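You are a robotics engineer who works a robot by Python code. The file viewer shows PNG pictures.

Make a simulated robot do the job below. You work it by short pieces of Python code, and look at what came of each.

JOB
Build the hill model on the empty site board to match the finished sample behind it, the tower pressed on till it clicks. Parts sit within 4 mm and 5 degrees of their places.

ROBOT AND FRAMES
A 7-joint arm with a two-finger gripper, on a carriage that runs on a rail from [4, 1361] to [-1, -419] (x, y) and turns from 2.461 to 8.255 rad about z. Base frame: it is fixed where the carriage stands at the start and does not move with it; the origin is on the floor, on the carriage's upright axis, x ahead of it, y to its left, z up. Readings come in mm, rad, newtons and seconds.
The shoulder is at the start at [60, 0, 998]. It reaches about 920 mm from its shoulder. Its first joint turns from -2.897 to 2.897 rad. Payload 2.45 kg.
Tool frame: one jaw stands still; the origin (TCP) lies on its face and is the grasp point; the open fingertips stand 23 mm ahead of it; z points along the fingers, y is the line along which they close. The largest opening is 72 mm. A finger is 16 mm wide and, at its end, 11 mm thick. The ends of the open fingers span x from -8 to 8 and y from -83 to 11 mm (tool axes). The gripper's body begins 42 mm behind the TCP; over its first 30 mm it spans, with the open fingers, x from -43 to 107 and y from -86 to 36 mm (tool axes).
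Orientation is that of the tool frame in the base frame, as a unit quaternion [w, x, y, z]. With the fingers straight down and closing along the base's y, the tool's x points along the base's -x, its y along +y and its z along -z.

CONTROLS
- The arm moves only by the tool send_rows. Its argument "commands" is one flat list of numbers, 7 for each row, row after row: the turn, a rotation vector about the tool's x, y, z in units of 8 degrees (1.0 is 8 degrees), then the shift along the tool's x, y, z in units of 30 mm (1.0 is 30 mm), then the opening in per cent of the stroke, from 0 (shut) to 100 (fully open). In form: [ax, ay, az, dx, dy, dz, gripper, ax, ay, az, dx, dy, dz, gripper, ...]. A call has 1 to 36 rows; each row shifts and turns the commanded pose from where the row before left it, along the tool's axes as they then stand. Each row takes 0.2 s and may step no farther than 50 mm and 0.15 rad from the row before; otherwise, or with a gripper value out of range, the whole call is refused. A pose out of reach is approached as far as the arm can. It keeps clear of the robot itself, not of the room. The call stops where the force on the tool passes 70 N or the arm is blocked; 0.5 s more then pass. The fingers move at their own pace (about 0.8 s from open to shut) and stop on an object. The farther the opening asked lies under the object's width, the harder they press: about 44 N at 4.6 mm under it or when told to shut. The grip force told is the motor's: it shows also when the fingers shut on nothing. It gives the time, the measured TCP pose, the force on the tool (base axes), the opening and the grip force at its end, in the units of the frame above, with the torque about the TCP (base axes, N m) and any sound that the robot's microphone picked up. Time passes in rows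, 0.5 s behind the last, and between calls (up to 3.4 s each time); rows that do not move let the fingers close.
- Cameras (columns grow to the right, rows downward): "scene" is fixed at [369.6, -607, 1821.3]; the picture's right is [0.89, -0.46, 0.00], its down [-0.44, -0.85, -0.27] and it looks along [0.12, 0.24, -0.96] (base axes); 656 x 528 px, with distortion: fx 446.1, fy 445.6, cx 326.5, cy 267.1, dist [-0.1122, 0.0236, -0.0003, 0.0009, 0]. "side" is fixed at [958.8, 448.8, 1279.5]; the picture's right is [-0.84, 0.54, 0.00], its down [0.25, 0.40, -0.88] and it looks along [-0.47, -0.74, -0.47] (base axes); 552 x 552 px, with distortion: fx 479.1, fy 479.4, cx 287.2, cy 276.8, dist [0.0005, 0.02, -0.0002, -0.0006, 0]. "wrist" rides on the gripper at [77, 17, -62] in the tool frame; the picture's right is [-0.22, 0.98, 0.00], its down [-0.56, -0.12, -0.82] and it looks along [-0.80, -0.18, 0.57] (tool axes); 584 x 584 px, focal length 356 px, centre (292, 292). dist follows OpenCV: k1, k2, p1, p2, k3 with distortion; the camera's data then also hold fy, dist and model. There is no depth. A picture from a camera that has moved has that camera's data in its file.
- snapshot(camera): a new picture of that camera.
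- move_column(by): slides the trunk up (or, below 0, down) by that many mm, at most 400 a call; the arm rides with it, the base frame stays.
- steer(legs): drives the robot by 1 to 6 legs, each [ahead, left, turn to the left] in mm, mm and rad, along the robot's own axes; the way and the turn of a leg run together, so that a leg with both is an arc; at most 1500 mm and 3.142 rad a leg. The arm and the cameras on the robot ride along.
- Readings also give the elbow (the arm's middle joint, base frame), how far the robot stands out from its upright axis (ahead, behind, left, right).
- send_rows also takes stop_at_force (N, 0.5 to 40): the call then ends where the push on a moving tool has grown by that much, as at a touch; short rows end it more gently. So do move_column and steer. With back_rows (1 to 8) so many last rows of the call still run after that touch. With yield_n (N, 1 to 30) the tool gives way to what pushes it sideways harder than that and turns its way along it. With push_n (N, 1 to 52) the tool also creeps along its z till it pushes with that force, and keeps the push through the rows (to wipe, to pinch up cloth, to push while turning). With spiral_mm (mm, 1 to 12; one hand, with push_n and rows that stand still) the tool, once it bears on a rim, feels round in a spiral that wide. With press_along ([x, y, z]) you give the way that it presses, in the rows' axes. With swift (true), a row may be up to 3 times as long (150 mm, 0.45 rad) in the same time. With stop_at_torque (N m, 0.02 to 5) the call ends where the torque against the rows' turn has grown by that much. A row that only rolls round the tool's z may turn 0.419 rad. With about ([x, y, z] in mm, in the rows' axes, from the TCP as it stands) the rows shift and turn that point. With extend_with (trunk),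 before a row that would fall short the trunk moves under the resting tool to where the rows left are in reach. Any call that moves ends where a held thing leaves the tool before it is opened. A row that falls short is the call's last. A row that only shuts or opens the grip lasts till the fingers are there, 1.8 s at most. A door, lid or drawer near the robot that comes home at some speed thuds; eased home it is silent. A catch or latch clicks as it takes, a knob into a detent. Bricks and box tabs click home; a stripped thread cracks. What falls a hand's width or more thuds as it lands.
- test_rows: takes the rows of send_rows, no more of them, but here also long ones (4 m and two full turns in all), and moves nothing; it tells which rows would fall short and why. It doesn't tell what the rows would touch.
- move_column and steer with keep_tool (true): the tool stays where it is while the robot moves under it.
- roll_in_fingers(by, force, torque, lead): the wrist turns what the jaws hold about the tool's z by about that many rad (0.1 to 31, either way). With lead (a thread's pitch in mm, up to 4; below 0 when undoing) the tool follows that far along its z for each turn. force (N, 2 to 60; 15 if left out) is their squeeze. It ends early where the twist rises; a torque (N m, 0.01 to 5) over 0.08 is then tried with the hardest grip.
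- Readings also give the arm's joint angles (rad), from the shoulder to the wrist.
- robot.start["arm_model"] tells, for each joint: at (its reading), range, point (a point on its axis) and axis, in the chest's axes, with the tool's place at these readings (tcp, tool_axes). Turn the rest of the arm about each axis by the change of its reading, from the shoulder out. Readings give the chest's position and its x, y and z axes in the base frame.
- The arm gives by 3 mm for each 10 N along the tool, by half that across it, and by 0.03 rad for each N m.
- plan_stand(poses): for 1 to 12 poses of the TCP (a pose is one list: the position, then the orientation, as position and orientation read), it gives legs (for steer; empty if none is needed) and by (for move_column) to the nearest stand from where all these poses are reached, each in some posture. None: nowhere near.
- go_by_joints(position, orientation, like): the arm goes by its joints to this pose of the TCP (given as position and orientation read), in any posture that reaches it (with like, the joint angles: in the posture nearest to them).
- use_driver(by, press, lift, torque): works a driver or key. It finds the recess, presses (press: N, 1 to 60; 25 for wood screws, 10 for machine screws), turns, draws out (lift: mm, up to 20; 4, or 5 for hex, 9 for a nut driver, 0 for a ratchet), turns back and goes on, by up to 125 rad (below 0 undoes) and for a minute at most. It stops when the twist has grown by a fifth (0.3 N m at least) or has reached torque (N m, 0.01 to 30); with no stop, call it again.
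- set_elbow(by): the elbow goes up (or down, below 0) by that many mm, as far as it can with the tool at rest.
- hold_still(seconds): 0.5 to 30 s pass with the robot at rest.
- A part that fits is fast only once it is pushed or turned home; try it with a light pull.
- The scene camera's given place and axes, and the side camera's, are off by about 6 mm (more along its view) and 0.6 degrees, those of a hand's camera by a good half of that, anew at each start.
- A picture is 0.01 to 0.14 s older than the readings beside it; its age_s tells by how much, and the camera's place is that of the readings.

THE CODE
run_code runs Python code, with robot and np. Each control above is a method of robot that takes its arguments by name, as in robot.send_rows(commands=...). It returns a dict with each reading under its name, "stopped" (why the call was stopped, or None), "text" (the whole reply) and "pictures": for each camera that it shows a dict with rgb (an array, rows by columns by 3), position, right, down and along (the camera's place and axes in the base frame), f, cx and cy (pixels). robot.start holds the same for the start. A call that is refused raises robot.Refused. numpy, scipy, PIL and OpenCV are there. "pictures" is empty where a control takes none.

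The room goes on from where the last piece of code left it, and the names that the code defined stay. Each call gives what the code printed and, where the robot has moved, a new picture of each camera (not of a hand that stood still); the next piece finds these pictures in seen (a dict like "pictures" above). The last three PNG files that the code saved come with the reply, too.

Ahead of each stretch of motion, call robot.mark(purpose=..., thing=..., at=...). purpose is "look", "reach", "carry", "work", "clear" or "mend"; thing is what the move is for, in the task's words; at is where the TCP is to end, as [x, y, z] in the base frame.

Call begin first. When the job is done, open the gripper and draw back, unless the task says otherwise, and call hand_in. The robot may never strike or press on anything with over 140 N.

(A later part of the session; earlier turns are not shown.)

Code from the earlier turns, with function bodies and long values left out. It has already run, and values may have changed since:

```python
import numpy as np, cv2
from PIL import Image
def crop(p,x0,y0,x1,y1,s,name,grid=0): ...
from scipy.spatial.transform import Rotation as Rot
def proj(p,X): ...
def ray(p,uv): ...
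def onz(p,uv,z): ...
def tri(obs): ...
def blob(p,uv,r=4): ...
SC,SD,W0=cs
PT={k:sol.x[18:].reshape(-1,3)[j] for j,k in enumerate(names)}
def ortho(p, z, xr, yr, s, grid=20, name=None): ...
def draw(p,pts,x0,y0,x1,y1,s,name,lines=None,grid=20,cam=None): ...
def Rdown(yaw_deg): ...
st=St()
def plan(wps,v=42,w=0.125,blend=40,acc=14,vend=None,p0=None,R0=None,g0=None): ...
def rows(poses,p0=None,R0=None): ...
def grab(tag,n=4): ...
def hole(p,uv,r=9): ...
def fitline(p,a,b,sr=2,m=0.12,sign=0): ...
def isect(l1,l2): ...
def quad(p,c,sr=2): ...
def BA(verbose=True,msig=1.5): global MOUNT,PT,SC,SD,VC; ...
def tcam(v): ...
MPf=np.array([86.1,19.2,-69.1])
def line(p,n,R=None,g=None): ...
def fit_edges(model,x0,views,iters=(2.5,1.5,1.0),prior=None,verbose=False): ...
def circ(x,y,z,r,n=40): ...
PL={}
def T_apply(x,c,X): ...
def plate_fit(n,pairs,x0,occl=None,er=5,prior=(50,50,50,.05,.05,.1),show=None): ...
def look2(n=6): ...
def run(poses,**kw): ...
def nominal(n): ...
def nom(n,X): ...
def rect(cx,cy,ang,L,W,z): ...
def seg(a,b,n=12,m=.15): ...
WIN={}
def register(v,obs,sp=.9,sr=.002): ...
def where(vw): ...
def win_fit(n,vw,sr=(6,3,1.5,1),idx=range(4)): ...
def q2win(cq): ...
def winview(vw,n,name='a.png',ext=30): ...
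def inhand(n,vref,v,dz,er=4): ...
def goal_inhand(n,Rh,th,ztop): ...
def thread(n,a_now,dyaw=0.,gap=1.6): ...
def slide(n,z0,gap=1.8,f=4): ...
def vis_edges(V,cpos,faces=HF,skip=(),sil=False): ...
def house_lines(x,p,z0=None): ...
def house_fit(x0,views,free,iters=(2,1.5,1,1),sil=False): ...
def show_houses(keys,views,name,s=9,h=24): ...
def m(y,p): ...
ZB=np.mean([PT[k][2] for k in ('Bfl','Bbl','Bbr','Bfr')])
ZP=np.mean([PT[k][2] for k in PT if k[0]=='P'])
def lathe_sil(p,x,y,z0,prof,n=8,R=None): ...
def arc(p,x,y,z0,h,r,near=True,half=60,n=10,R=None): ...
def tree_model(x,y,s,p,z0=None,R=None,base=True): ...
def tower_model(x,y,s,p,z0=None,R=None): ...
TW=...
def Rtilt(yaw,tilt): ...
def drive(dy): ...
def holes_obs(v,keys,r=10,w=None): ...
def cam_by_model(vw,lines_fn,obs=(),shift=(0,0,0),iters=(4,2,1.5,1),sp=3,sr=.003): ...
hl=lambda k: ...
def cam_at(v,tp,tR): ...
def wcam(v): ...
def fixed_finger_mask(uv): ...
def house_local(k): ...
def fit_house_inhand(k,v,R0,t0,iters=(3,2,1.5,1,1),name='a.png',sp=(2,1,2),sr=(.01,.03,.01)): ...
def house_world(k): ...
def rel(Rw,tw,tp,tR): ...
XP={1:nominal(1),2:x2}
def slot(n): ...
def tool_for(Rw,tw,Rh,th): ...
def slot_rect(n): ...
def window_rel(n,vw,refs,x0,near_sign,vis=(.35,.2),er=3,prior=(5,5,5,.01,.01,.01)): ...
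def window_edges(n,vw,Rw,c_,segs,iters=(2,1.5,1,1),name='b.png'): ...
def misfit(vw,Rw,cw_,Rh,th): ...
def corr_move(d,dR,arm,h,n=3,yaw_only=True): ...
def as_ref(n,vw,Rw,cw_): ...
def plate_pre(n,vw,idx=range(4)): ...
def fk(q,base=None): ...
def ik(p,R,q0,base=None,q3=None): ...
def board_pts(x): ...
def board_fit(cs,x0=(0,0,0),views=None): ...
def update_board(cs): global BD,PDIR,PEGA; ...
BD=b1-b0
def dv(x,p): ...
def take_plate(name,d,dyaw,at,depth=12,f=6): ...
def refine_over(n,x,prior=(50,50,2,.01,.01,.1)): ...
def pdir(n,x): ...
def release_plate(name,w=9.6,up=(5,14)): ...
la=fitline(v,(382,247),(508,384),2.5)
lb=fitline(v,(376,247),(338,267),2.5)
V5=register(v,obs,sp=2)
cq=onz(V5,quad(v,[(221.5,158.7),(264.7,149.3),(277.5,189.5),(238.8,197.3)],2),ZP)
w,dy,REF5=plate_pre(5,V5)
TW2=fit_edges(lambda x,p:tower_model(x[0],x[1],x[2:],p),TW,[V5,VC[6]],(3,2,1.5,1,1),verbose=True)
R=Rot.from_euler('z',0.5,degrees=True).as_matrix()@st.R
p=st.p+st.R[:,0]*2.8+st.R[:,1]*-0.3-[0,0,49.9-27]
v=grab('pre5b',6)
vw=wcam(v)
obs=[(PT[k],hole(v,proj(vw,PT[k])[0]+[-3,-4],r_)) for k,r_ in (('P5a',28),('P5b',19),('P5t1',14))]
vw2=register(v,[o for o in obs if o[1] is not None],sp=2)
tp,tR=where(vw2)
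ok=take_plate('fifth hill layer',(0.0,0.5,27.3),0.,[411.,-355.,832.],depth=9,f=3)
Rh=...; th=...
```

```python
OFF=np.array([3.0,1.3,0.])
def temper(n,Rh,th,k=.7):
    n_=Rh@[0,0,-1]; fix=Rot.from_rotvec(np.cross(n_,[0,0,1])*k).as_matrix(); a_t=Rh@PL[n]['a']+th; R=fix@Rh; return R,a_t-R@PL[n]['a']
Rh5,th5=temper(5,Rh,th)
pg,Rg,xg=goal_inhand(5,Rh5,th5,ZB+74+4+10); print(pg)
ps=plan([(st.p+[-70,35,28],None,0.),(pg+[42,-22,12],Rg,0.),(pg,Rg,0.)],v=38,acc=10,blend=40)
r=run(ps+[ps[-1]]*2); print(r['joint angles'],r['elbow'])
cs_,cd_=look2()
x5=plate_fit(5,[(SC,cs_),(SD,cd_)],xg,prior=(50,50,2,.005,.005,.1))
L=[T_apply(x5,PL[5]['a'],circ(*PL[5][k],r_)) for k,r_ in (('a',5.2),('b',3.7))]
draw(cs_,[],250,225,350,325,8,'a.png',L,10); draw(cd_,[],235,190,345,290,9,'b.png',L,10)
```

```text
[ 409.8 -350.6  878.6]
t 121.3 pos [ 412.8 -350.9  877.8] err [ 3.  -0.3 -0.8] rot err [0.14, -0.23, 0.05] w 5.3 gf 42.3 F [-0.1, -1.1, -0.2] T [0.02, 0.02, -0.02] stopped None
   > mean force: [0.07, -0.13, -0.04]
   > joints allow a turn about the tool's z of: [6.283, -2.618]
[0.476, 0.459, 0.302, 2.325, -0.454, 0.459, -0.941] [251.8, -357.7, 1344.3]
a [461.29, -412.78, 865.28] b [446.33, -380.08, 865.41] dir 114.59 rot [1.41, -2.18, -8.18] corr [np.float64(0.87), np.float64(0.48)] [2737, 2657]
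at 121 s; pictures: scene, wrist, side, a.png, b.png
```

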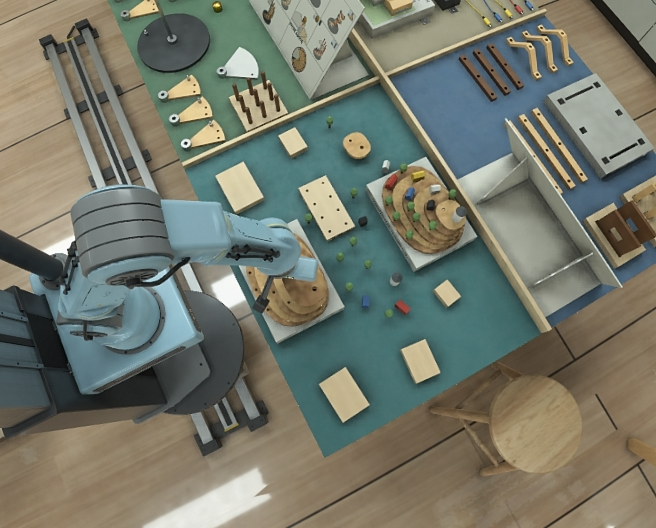

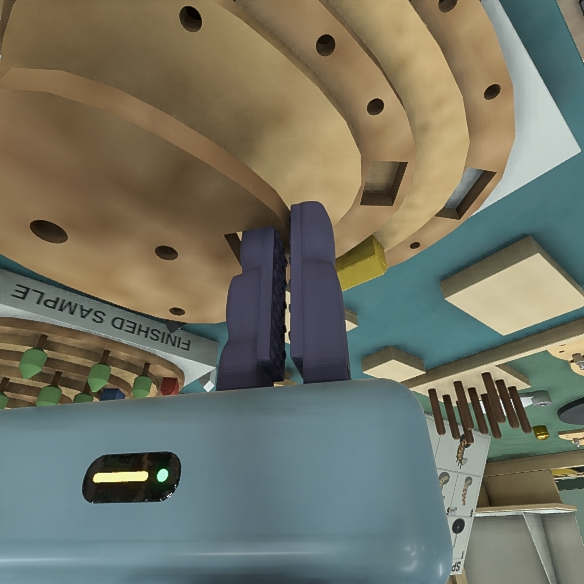

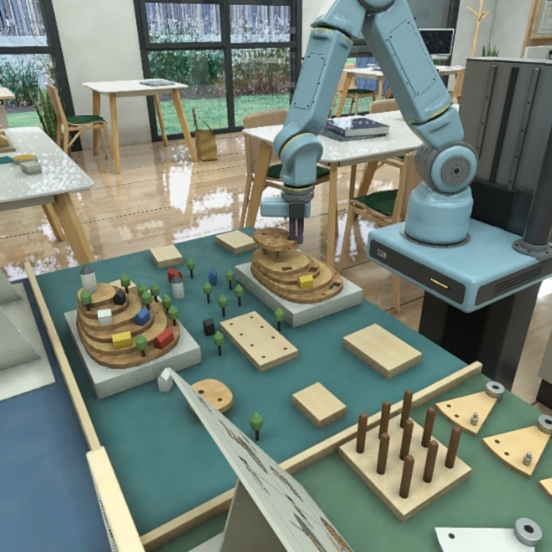

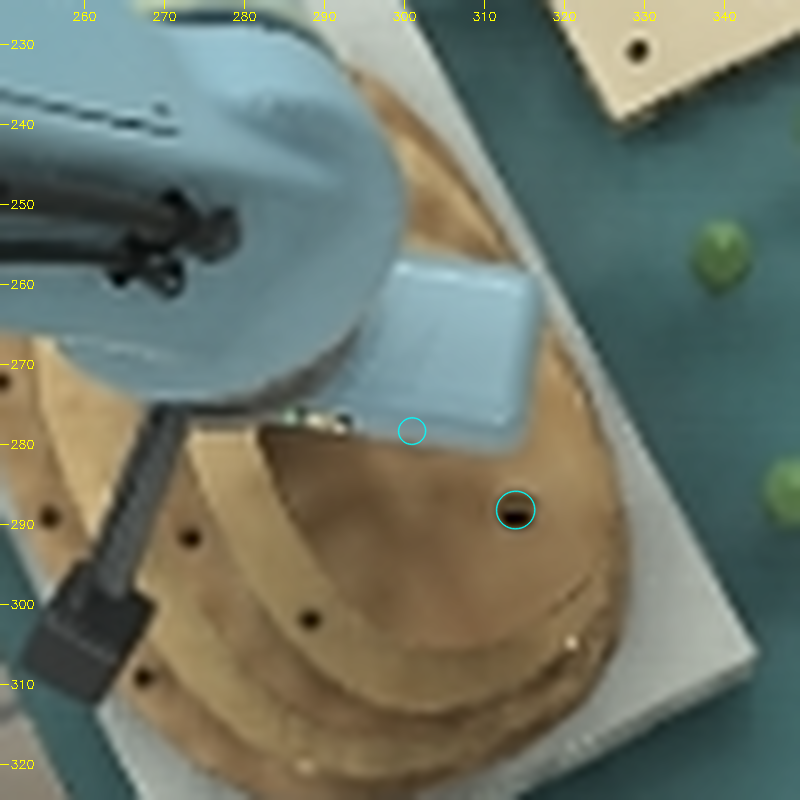

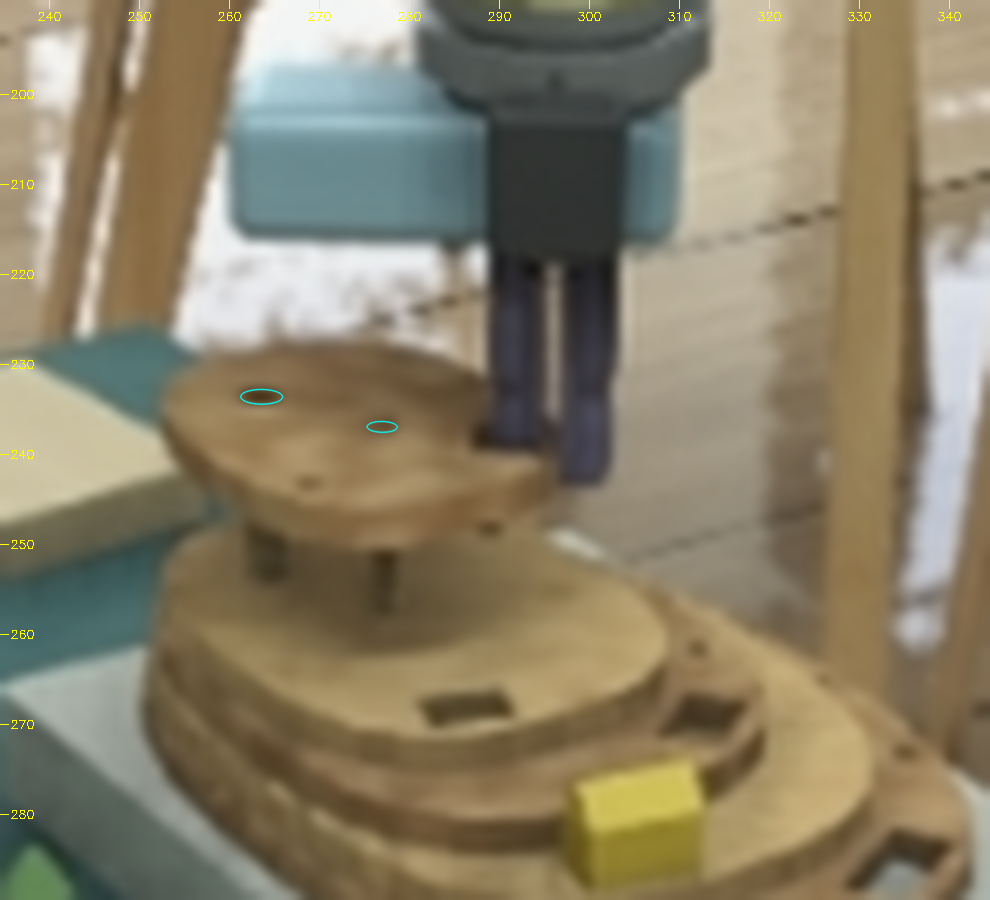

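```python
v=grab('over5',6); vw=wcam(v)
def site_pt(k):
    n=int(k[1]); X=T_apply(XP[n],PL[n]['a'],PT[k]); X[2]=ZB+10*n+.2; return X
obs=[(site_pt('P3t1'),hole(v,(375.3,106.3),14)),(site_pt('P3t2'),hole(v,(325.7,45.3),16))]
la=fitline(v,(520,55),(579,149),2.5); lb=fitline(v,(577,154),(505,196),2.5); obs.append((board_pts(BD)[0],isect(la,lb))); print(obs)
vw2=register(v,obs,sp=2); tp,tR=where(vw2)
tc=tcam(v); ua,ub=hole(v,(48.5,231),26),hole(v,(166.3,252.7),17)
def on_tool_z(uv,z): d=ray(tc,uv)[0]; return MPf+d*(z-MPf[2])/d[2]
for z in (13.8,14.3): print(z,tp+tR@on_tool_z(ua,z),tp+tR@on_tool_z(ub,z),np.linalg.norm(on_tool_z(ua,z)-on_tool_z(ub,z)))
X=np.r_[461.3,-412.8,865]; print('side',tri([(cd_,blob(cd_,proj(cd_,X)[0],4)),(vw2,ua)]))
print('P4t1',onz(vw2,hole(v,(190.7,18),17),ZB+40.2),site_pt('P4t1'),nom(4,PT['P4t1']))
```

```text
[(array([ 382.7, -335. ,  806.7]), array([375. , 106.3])), (array([ 379.4, -365. ,  806.7]), array([325.2,  44.8])), (array([ 332.3, -216. ,  776.5]), array([581.9, 150.4]))]
reg [ 0.6 -0.5  0.3] [0.01, -0.01, -0.11] res [-1.5, 1.3, 0.6, -0.5, -0.0, -0.0]
TCP seen [ 414.8 -350.1  878.7] minus cmd [5.  0.5 0. ] rot [0.08, -0.13, -0.09]
13.8 [ 462.7 -413.7  864.6] [ 447.8 -380.2  864.7] 36.7223566415798
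14.3 [ 463.4 -413.7  864. ] [ 448.4 -380.   864.2] 36.94384250793431
side (array([ 460.6, -413.4,  865.8]), [[-0.1, -0.1], [0.7, -0.3]])
P4t1 [ 399.1 -404.4  816.7] [ 399.1 -404.2  816.7] [ 399.  -402.8  816.6]
at 121 s; pictures: none, as the robot has not moved
```

```python
def holes_local(ref,keys_r):
    out={}
    for k,r_ in keys_r:
        x=fit_edges(lambda x,p:[circ(x[0],x[1],ZP,x[2],40)],[*PT[k][:2],r_],[ref],(4,2,1,1)); out[k]=x; print(k,x.round(2).tolist(),(x[:2]-PT[k][:2]).round(2).tolist())
    return out
H5=holes_local(REF5,(('P5a',5.2),('P5b',3.7),('P5t1',3.4))); print(np.linalg.norm(H5['P5a'][:2]-H5['P5b'][:2]))
def trace(ref,uvs):
    a,b=fitline(ref,uvs[0],uvs[1],3,0.15); return seg(*onz(ref,[a,b],ZP),12,.15)
crop(REF5,0,0,300,270,4,'a.png',20)
vb=dict(v); vb['rgb']=(255*(v['f32']/255)**0.7).astype(np.uint8); crop(vb,0,50,300,340,4,'b.png',20)
```

```text
P5a [776.43, -576.5, 5.32] [0.22, 0.08]
P5b [756.54, -545.97, 3.81] [-0.21, 0.38]
P5t1 [786.33, -521.16, 3.26] [0.07, 0.07]
36.442700861057084
at 121 s; pictures: a.png, b.png
```

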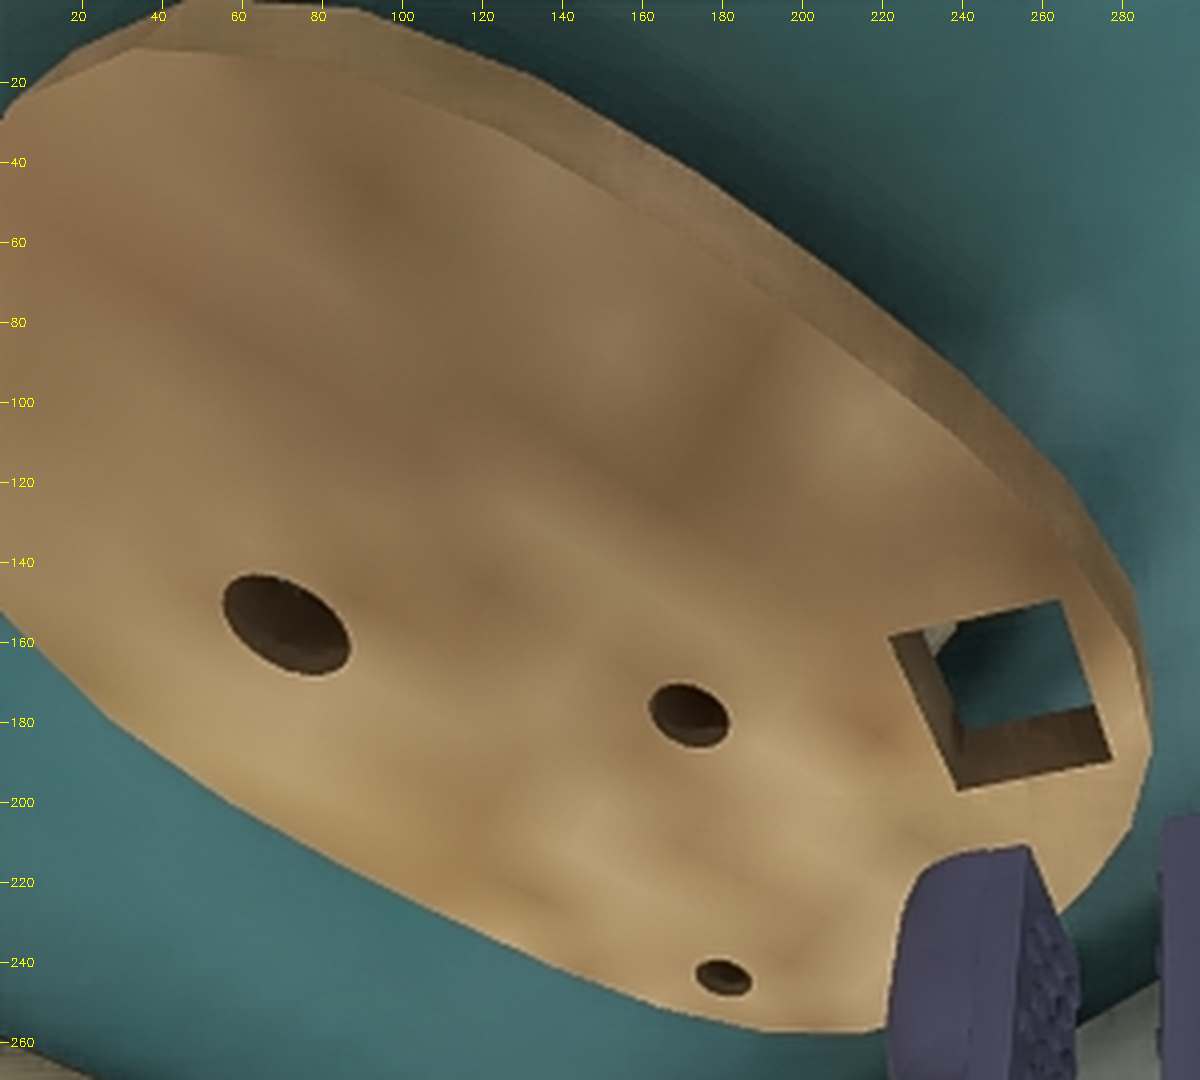

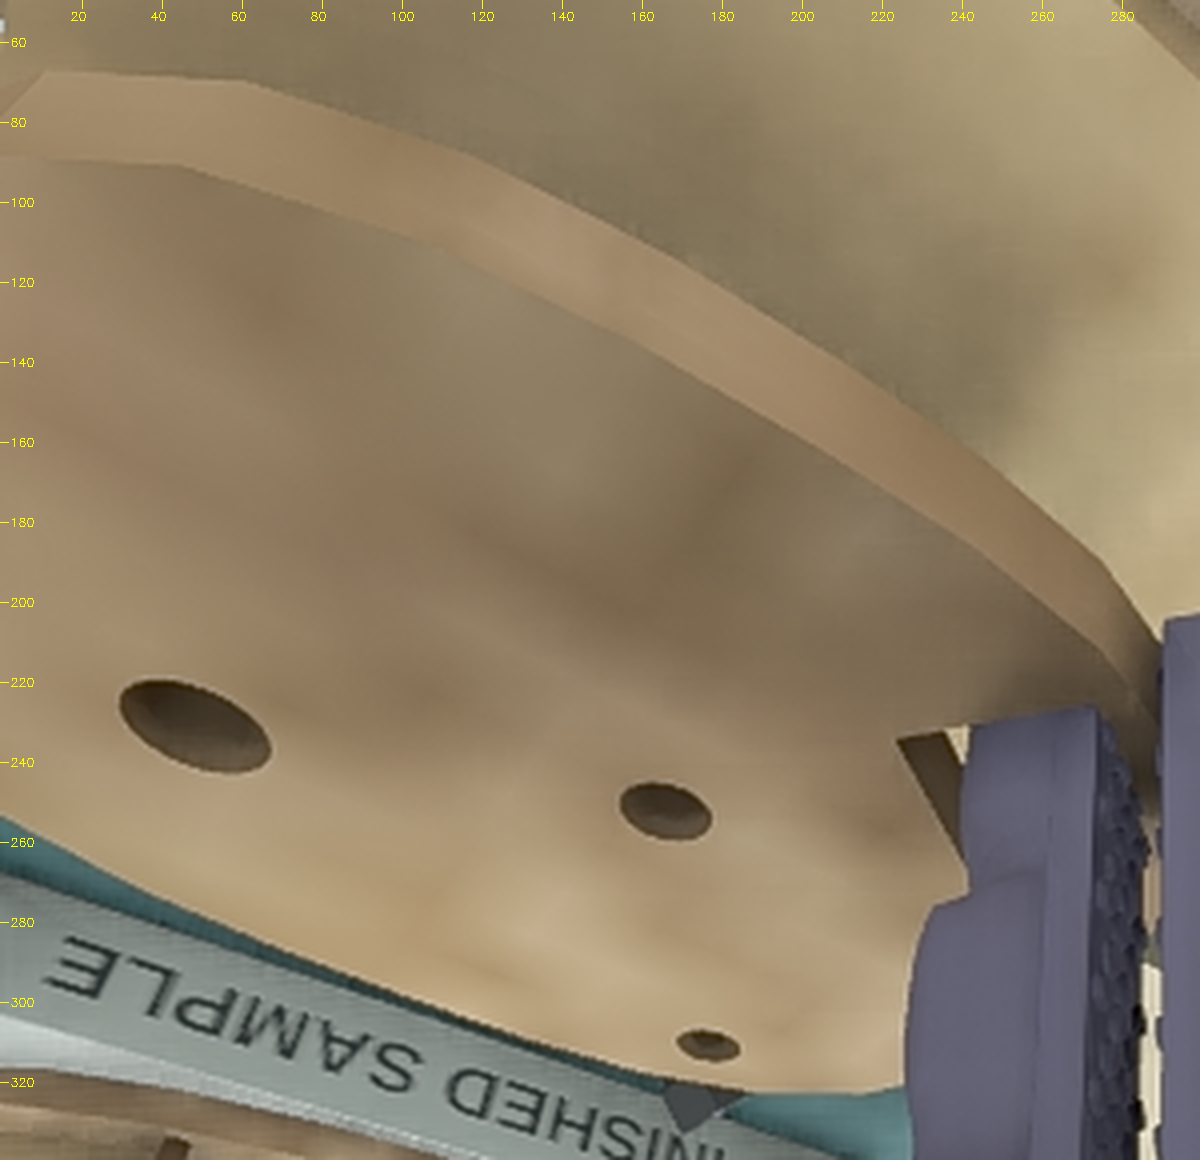

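```python
def trace_z(ref,a,b,z):
    a,b=fitline(ref,a,b,2.5,0.15); return seg(*onz(ref,[a,b],z),12,.15)
Ls=[circ(x[0],x[1],ZP,x[2],30) for x in H5.values()]
W=rect(*WIN[5],ZP); Ls+=[seg(W[3],W[0],12),seg(W[0],W[0]+(W[1]-W[0])*.5,8)]
for a,b in (((28,180),(57,200)),((62,203),(105,227)),((110,229),(160,250)),((165,252),(190,257.5)),((193,258),(214,258))): Ls.append(trace_z(REF5,a,b,ZP))
for a,b in (((34,11.5),(78,16)),((82,17),(124,32)),((195,77),(236,108))): Ls.append(trace_z(REF5,a,b,ZP))
for a,b in (((92,2.5),(133,18)),((136,20),(172,42)),((206,66),(238,93))): Ls.append(trace_z(REF5,a,b,ZP-10))
a0=np.r_[H5['P5a'][:2],ZP]; b0_=np.r_[H5['P5b'][:2],ZP]; piv=Rh@a0+th
def pose(x): D=Rot.from_rotvec(x[3:]).as_matrix(); return D@Rh,D@(th-piv)+piv+x[:3]
def mdl(x,p): R,t=pose(x); return [l@R.T+t for l in Ls]
x=fit_edges(mdl,np.zeros(6),[tc],(3,2,1.5,1,1),verbose=True); Rh5,th5=pose(x)
print('a',Rh5@a0+th5,'b',Rh5@b0_+th5,'normal',np.degrees(Rh5@[0,0,-1])[:2].round(2).tolist())
print('world a',tp+tR@(Rh5@a0+th5),'b',tp+tR@(Rh5@b0_+th5),'normal',np.degrees(tR@Rh5@[0,0,1])[:2].round(2).tolist())
q=dict(tc); q['rgb']=vb['rgb']; draw(q,[],0,50,300,340,4,'b.png',mdl(x,tc),20)
```

```text
median res 0.07
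a [ 22.6 -75.9  13.2] b [  4.9 -44.   13.2] normal [0.06, 0.08]
world a [ 462.2 -413.5  865.1] b [ 447.2 -380.3  865.3] normal [0.2, -0.19]
at 121 s; pictures: b.png
```

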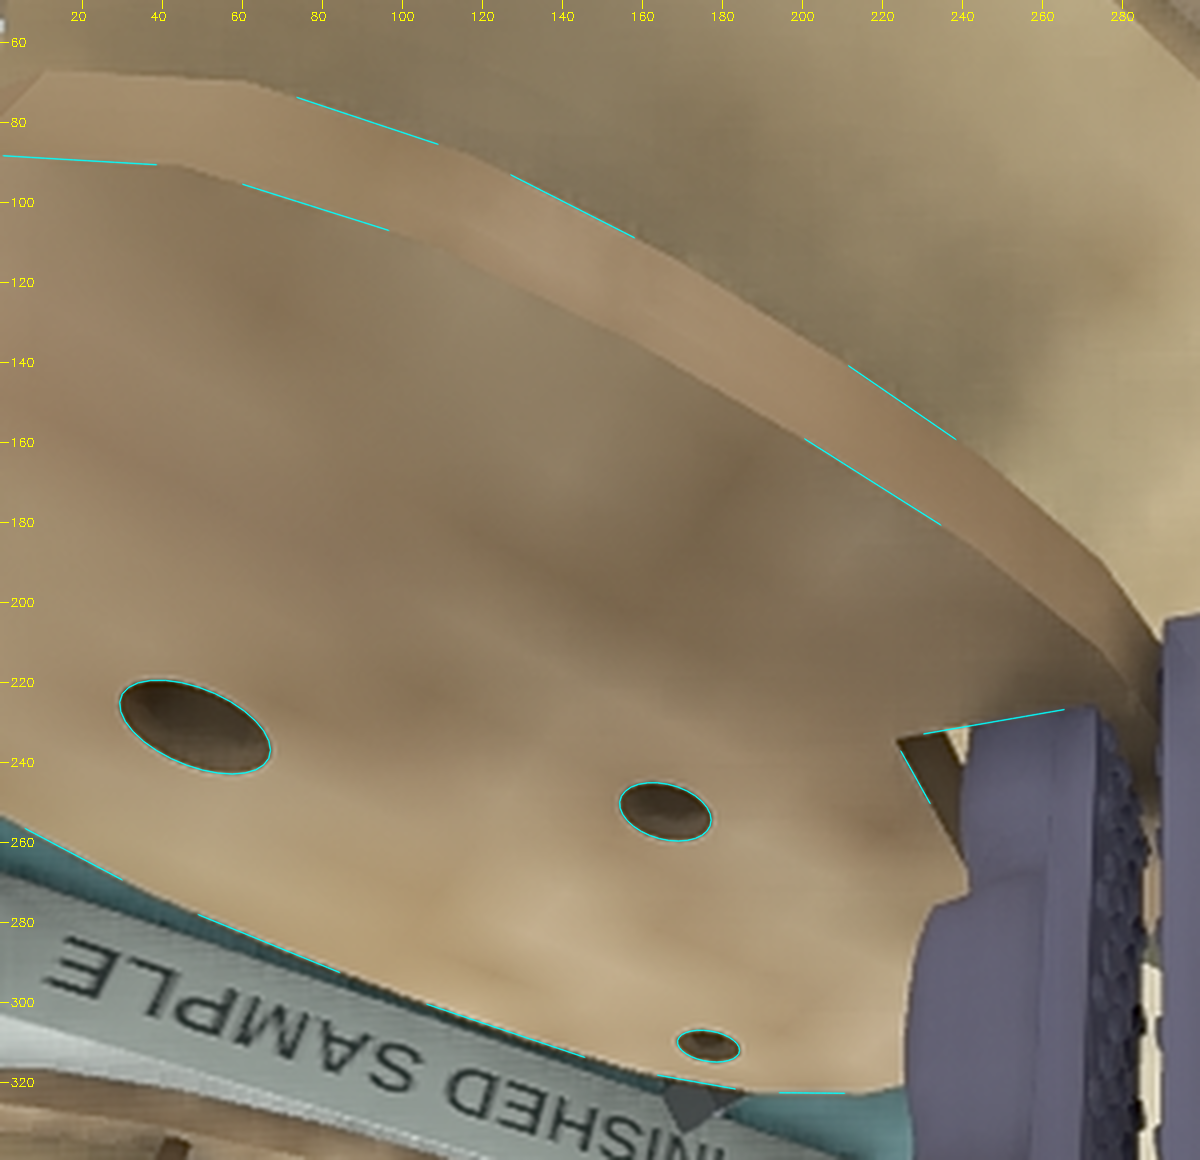

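```python
PEGA=np.array([461.15,-412.25])
z0,ok=thread(5,np.array([461.35,-413.05,865.4]),0.)
if ok: r=slide(5,z0,gap=0.9)
cs_,cd_=look2(); crop(cd_,225,215,375,330,8,'b.png',10)
```

```text
t 122.9 pos [ 410.4 -350.5  870.1] err [ 0.8 -0.7  0. ] rot err [-0.16, -0.39, 0.21] w 5.3 gf 42.5 F [1.3, -1.1, -0.1] T [0.01, -0.02, 0.05] stopped stopped in row 5: the force on the tool changed by as much as was asked; the commanded pose now lies on the row's line, as far along as the tool got
   > joints allow a turn about the tool's z of: [6.283, -2.618]
   > stopped in row 5: the force on the tool changed by as much as was asked; the commanded pose now lies on the row's line, as far along as the tool got
hole a top expected 856.9 seen 858.0 (0.16 px)
t 124.2 pos [ 410.3 -350.2  860.7] err [ 0.7 -0.4  0. ] rot err [0.2, -0.08, 0.21] w 5.3 gf 42.2 F [0.8, -0.6, 0.1] T [-0.01, 0.03, 0.02] stopped stopped in row 4: the force on the tool changed by as much as was asked; the commanded pose now lies on the row's line, as far along as the tool got
   > joints allow a turn about the tool's z of: [6.283, -2.618]
   > stopped in row 4: the force on the tool changed by as much as was asked; the commanded pose now lies on the row's line, as far along as the tool got
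at 124 s; pictures: scene, wrist, side, b.png
```

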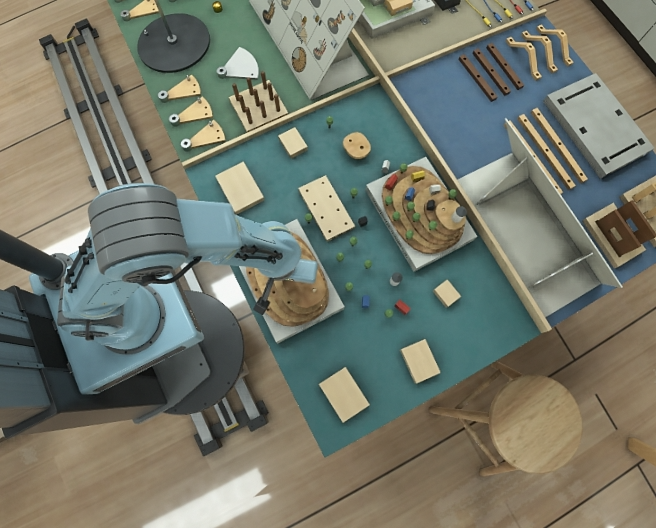

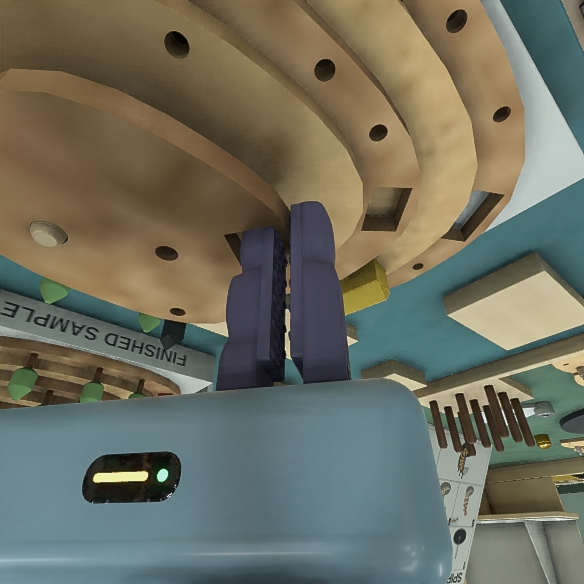

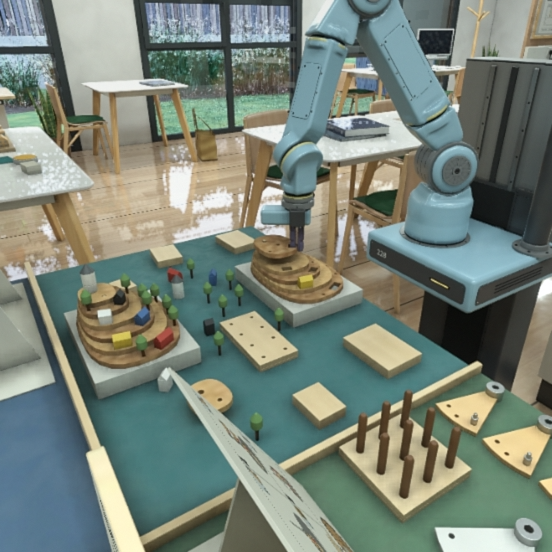

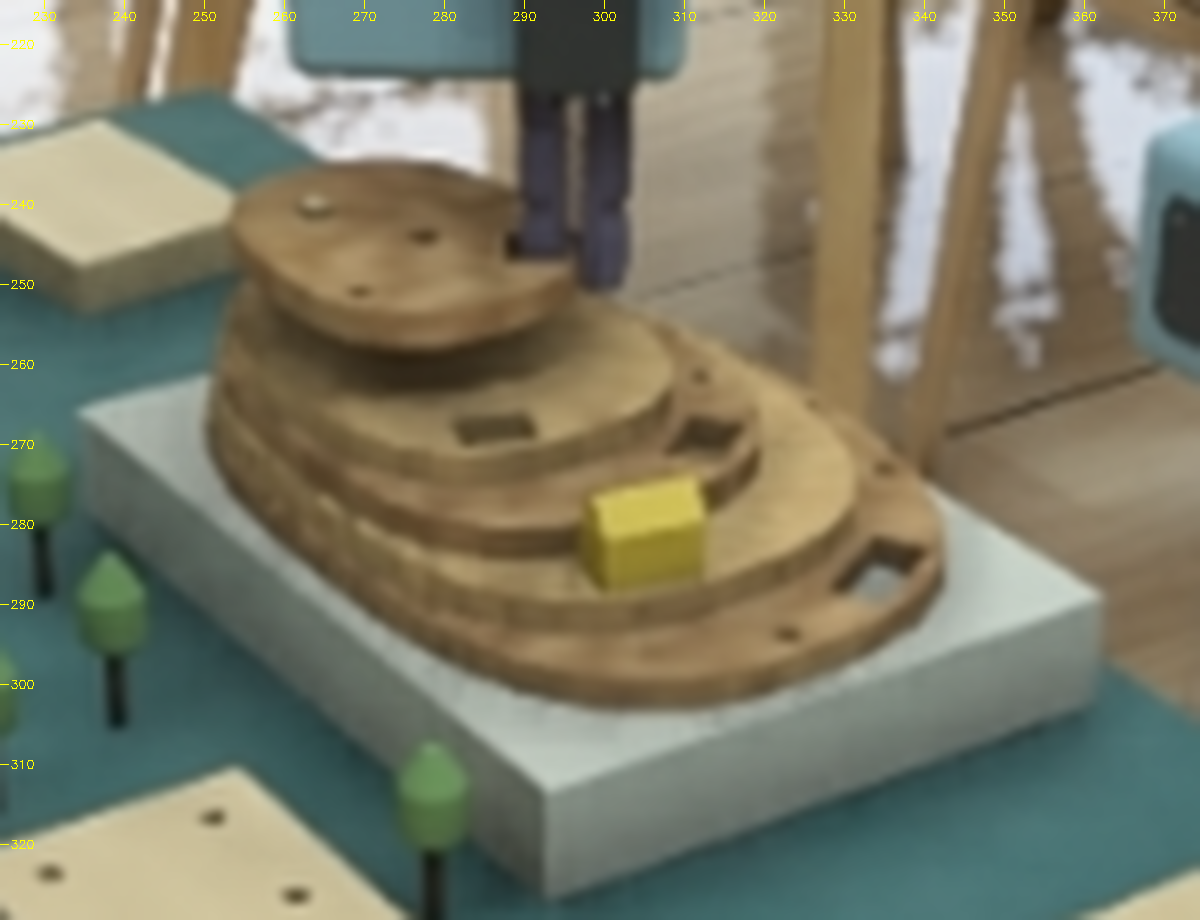

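```python
r=run([(st.p+[0.35,-0.3,-0.5],st.R,0.)]+[(np.r_[st.p[:2]+[0.35,-0.3],z],st.R,0.) for z in np.linspace(st.p[2]-.5,ZB+50+0.6+z0,8)[1:]],stop_at_force=5)
cs_,cd_=look2(); crop(cd_,225,215,375,330,8,'b.png',10)
```

```text
t 126.1 pos [ 411.9 -350.7  841.5] err [ 1.9 -0.6  1.1] rot err [0.2, -0.08, 0.21] w 5.3 gf 42.4 F [-0.5, 0.4, 0.8] T [0.03, 0.0, 0.0] stopped None
   > joints allow a turn about the tool's z of: [6.283, -2.793]
at 126 s; pictures: scene, wrist, side, b.png
```

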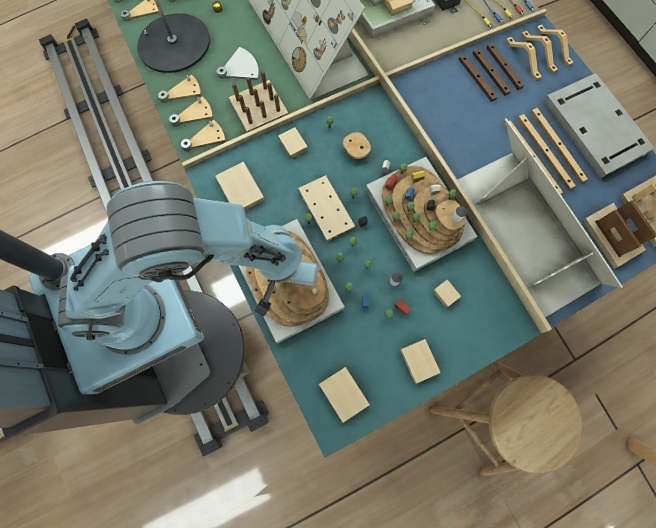

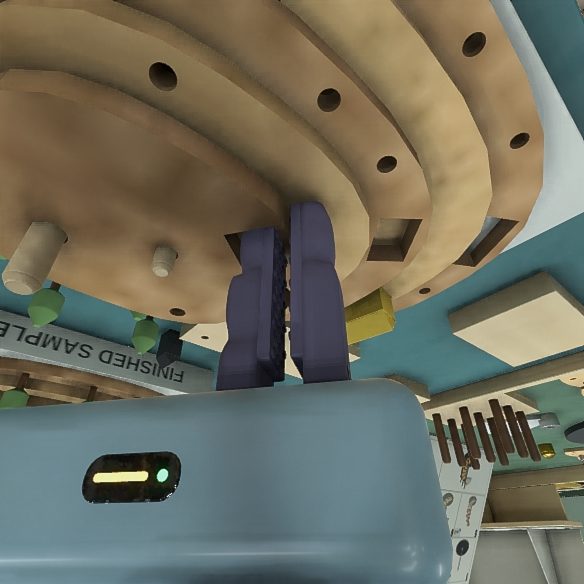

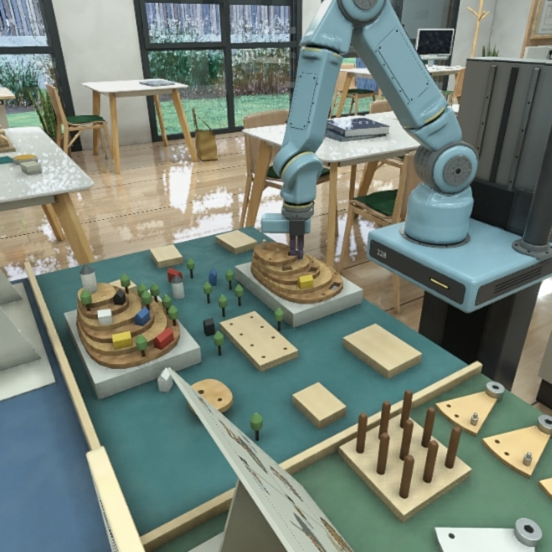

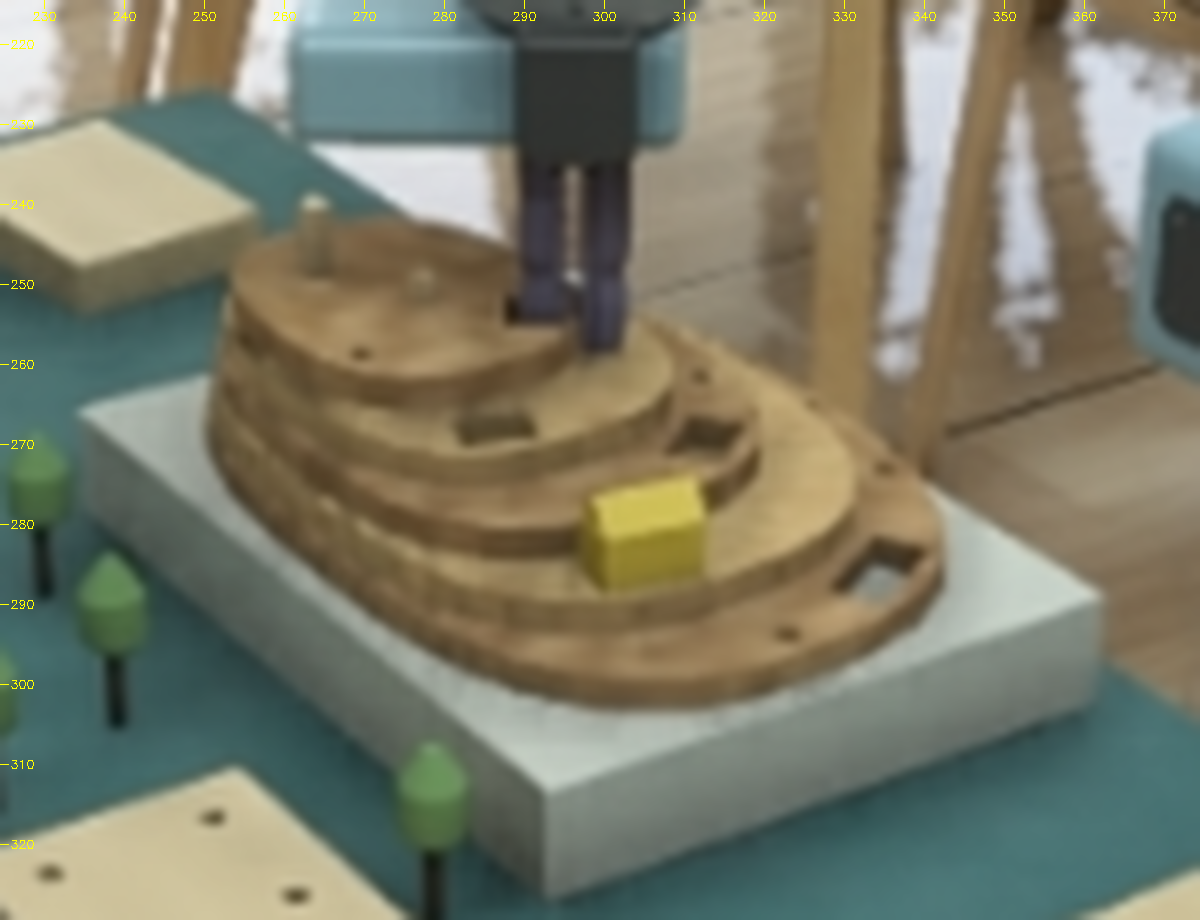

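```python
im1=ortho(SC,ZP,(700,795),(-150,-50),8,10); im2=ortho(VC[0],ZP,(700,795),(-150,-50),8,10); im3=ortho(VC[2],ZP,(700,795),(-150,-50),8,10); im4=ortho(SD,ZP,(700,795),(-150,-50),8,10)
Image.fromarray(np.vstack([np.hstack([im1,im2]),np.hstack([im3,im4])])).save('a.png')
c6=np.array([746.5,-99.5]); A_=np.linspace(0,2*np.pi,72,endpoint=False)
def r6(x,a): return x[0]+sum(x[2*k-1]*np.cos(k*a)+x[2*k]*np.sin(k*a) for k in range(1,6))
def m6(x,p):
    a=np.linspace(0,2*np.pi,73); r_=r6(x,a); return [np.c_[c6[0]+r_*np.cos(a),c6[1]+r_*np.sin(a),np.full(73,ZP)]]
x0=np.zeros(11); x0[0]=36.5; x0[3]=-2.5
O6=fit_edges(m6,x0,[VC[2],VC[0]],(3,2,1.5,1,1),verbose=True); O6b=fit_edges(m6,O6,[SC],(1.5,1,1),verbose=True)
for O in (O6,O6b):
    P_=m6(O,None)[0][:,:2]; print([(a,round(float(np.ptp(P_@[np.cos(np.radians(a)),np.sin(np.radians(a))])),1)) for a in range(-30,31,5)],P_.min(0),P_.max(0))
draw(VC[2],[],25,330,120,385,10,'b.png',m6(O6,None),10)
```

```text
median res 0.1
median res 0.09
[(-30, 73.7), (-25, 72.6), (-20, 71.3), (-15, 69.7), (-10, 68.1), (-5, 66.4), (0, 64.8), (5, 64.8), (10, 65.8), (15, 67.4), (20, 69.1), (25, 70.5), (30, 71.9)] [ 715.3 -136. ] [780.2 -61.6]
[(-30, 73.6), (-25, 72.5), (-20, 71.3), (-15, 70.0), (-10, 68.5), (-5, 67.1), (0, 65.6), (5, 64.9), (10, 65.5), (15, 67.4), (20, 69.4), (25, 71.3), (30, 73.2)] [ 714.8 -139.5] [780.4 -61.4]
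at 126 s; pictures: a.png, b.png
```

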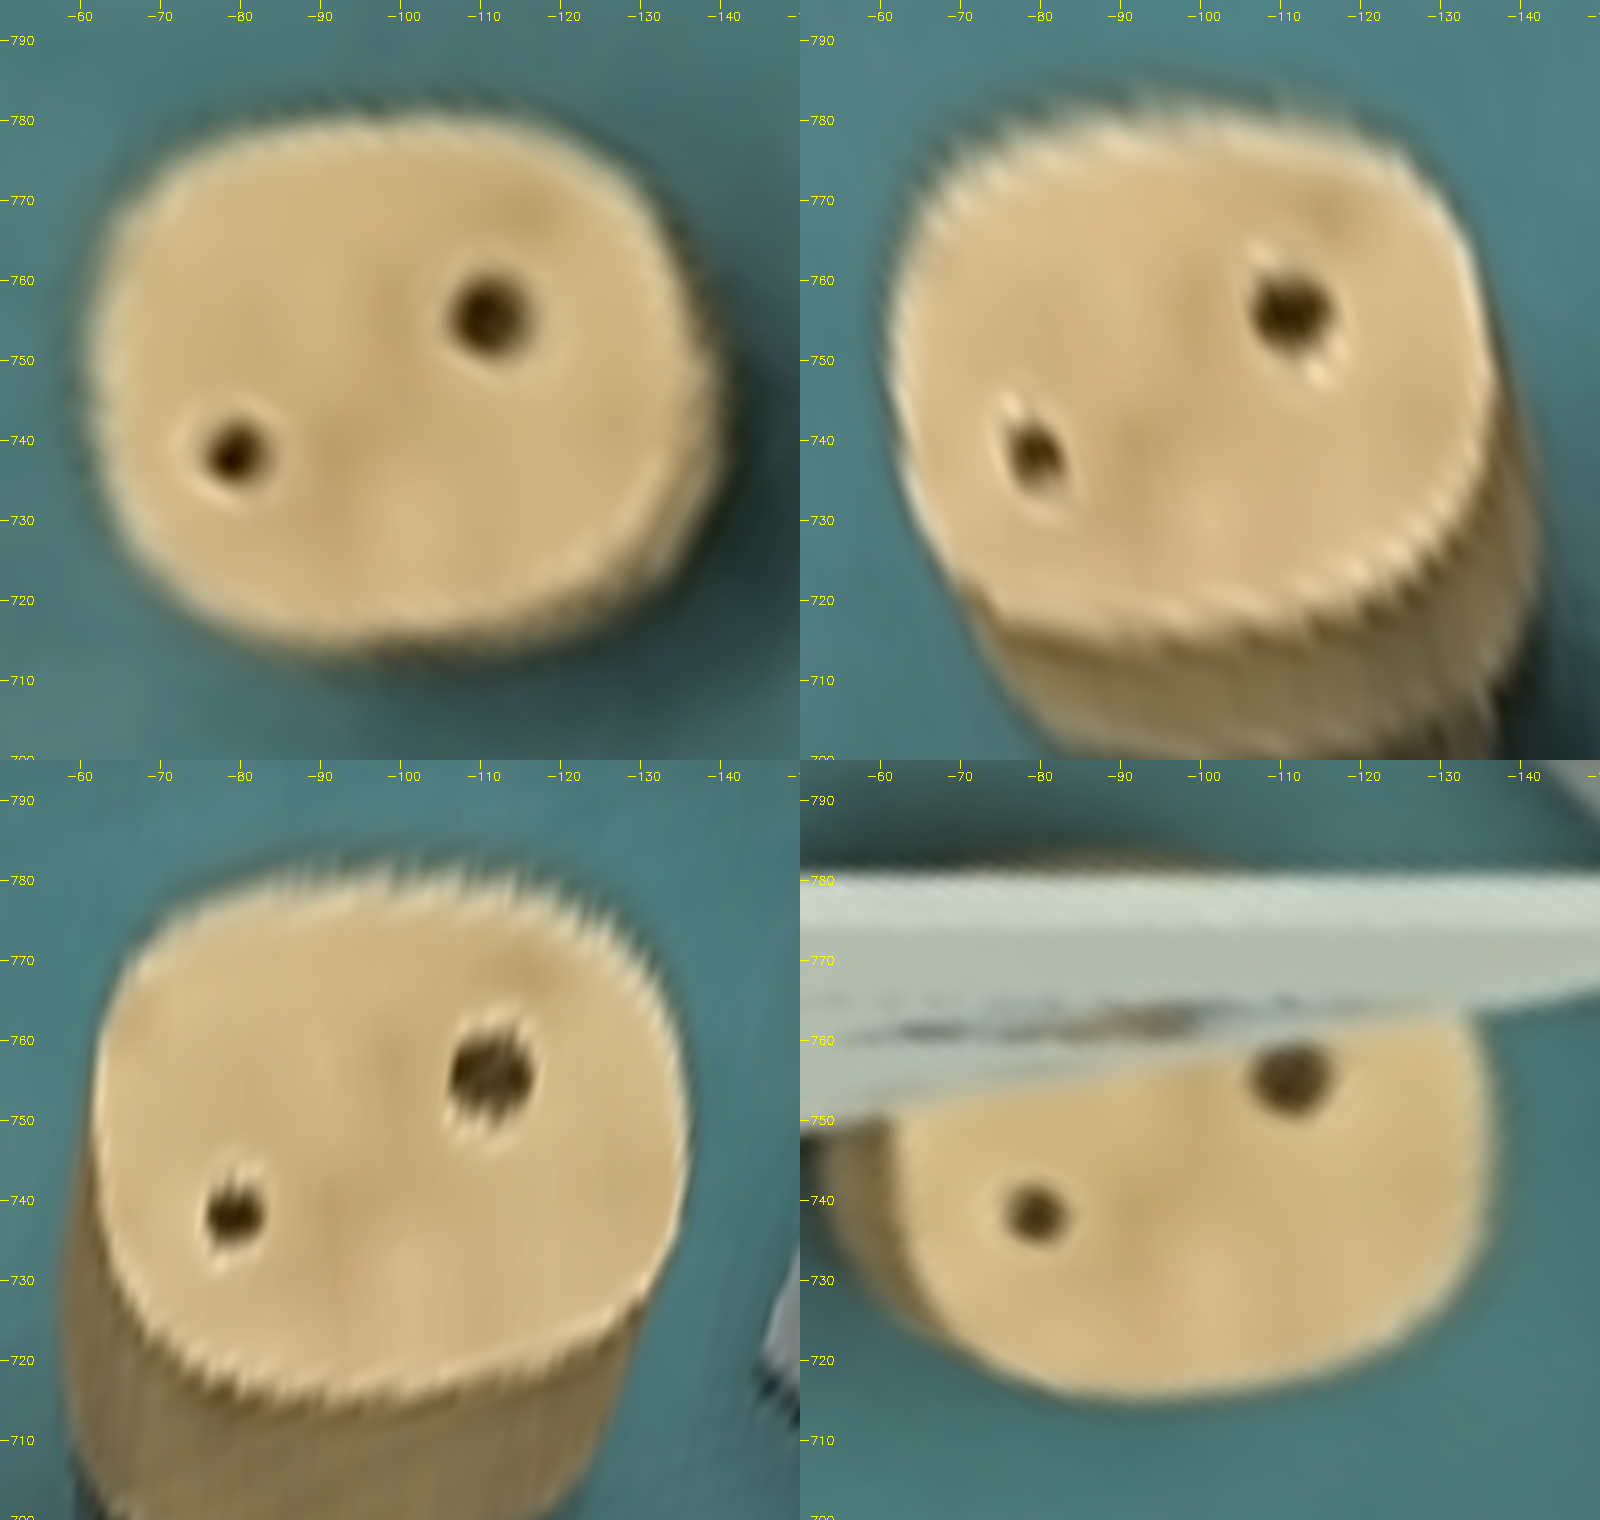

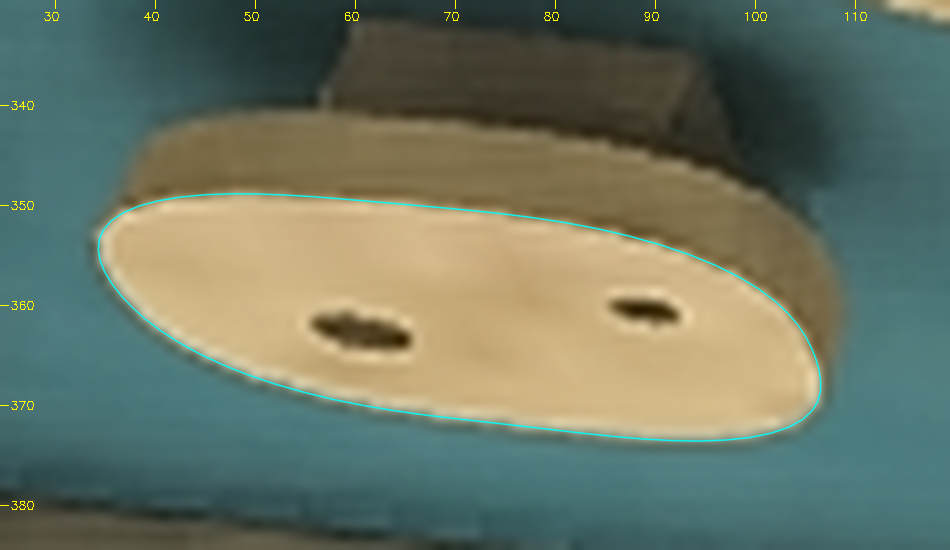

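```python
r=run(line(st.p-[0,0,0.6],1)+[(p_-[0,0,.6],R_,g_) for p_,R_,g_ in release_plate('fifth hill layer')])
R6=Rdown(93); P_=m6(O6,None)[0]; u=R6[:,1]; near=(P_@u).max(); far=(P_@u).min(); mid=np.r_[747.7,-98.5,ZP]
G6=mid+u*(near+3.5-mid@u); print(G6,near-far)
OFF=np.array([3.0,2.0,0.])
robot.mark(purpose='reach',thing='top hill layer',at=[float(G6[0]),float(G6[1]),785.])
ps=plan([(st.p+[0,4,38],None,st.g),((620,-175,880),Rdown(82),100.),(G6+[-4,-4,78]-OFF,R6,100.),(G6+[0,0,44]-OFF,R6,100.)],blend=45)
print(robot.test_rows(commands=rows(ps))['text'])
r=run(ps); print(r['joint angles'],r['elbow'],r['chest position'])
v=grab('pre6',6); vw=wcam(v)
draw(vw,[PT['P6a'],PT['P6b']],0,40,350,330,3.5,'a.png',m6(O6,None),10)
```

```text
t 128.0 pos [ 409.7 -350.2  854. ] err [ 1.2 -1.1  0.2] rot err [0.09, -0.13, 0.05] w 10.0 gf 0.1 F [0.0, 0.7, -0.5] T [0.0, 0.0, 0.0] stopped None
   > joints allow a turn about the tool's z of: [6.283, -2.793]
[ 712.3 -100.4  770.9] 64.72811885437659
every row is in reach
t 131.2 pos [ 710.5 -103.2  817.3] err [ 1.2 -0.8  2.4] rot err [-0.16, -0.0, -0.08] w 72.0 gf 0.1 F [0.4, 0.5, 0.0] T [-0.01, 0.0, -0.02] stopped None
   > joints allow a turn about the tool's z of: [5.585, -1.571]
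[-0.08, 1.141, 0.398, 1.04, -0.759, 1.216, -1.477] [439.9, -224.4, 1134.7] [-0.4, -271.6, 996.6]
at 131 s; pictures: scene, wrist, side, a.png
```

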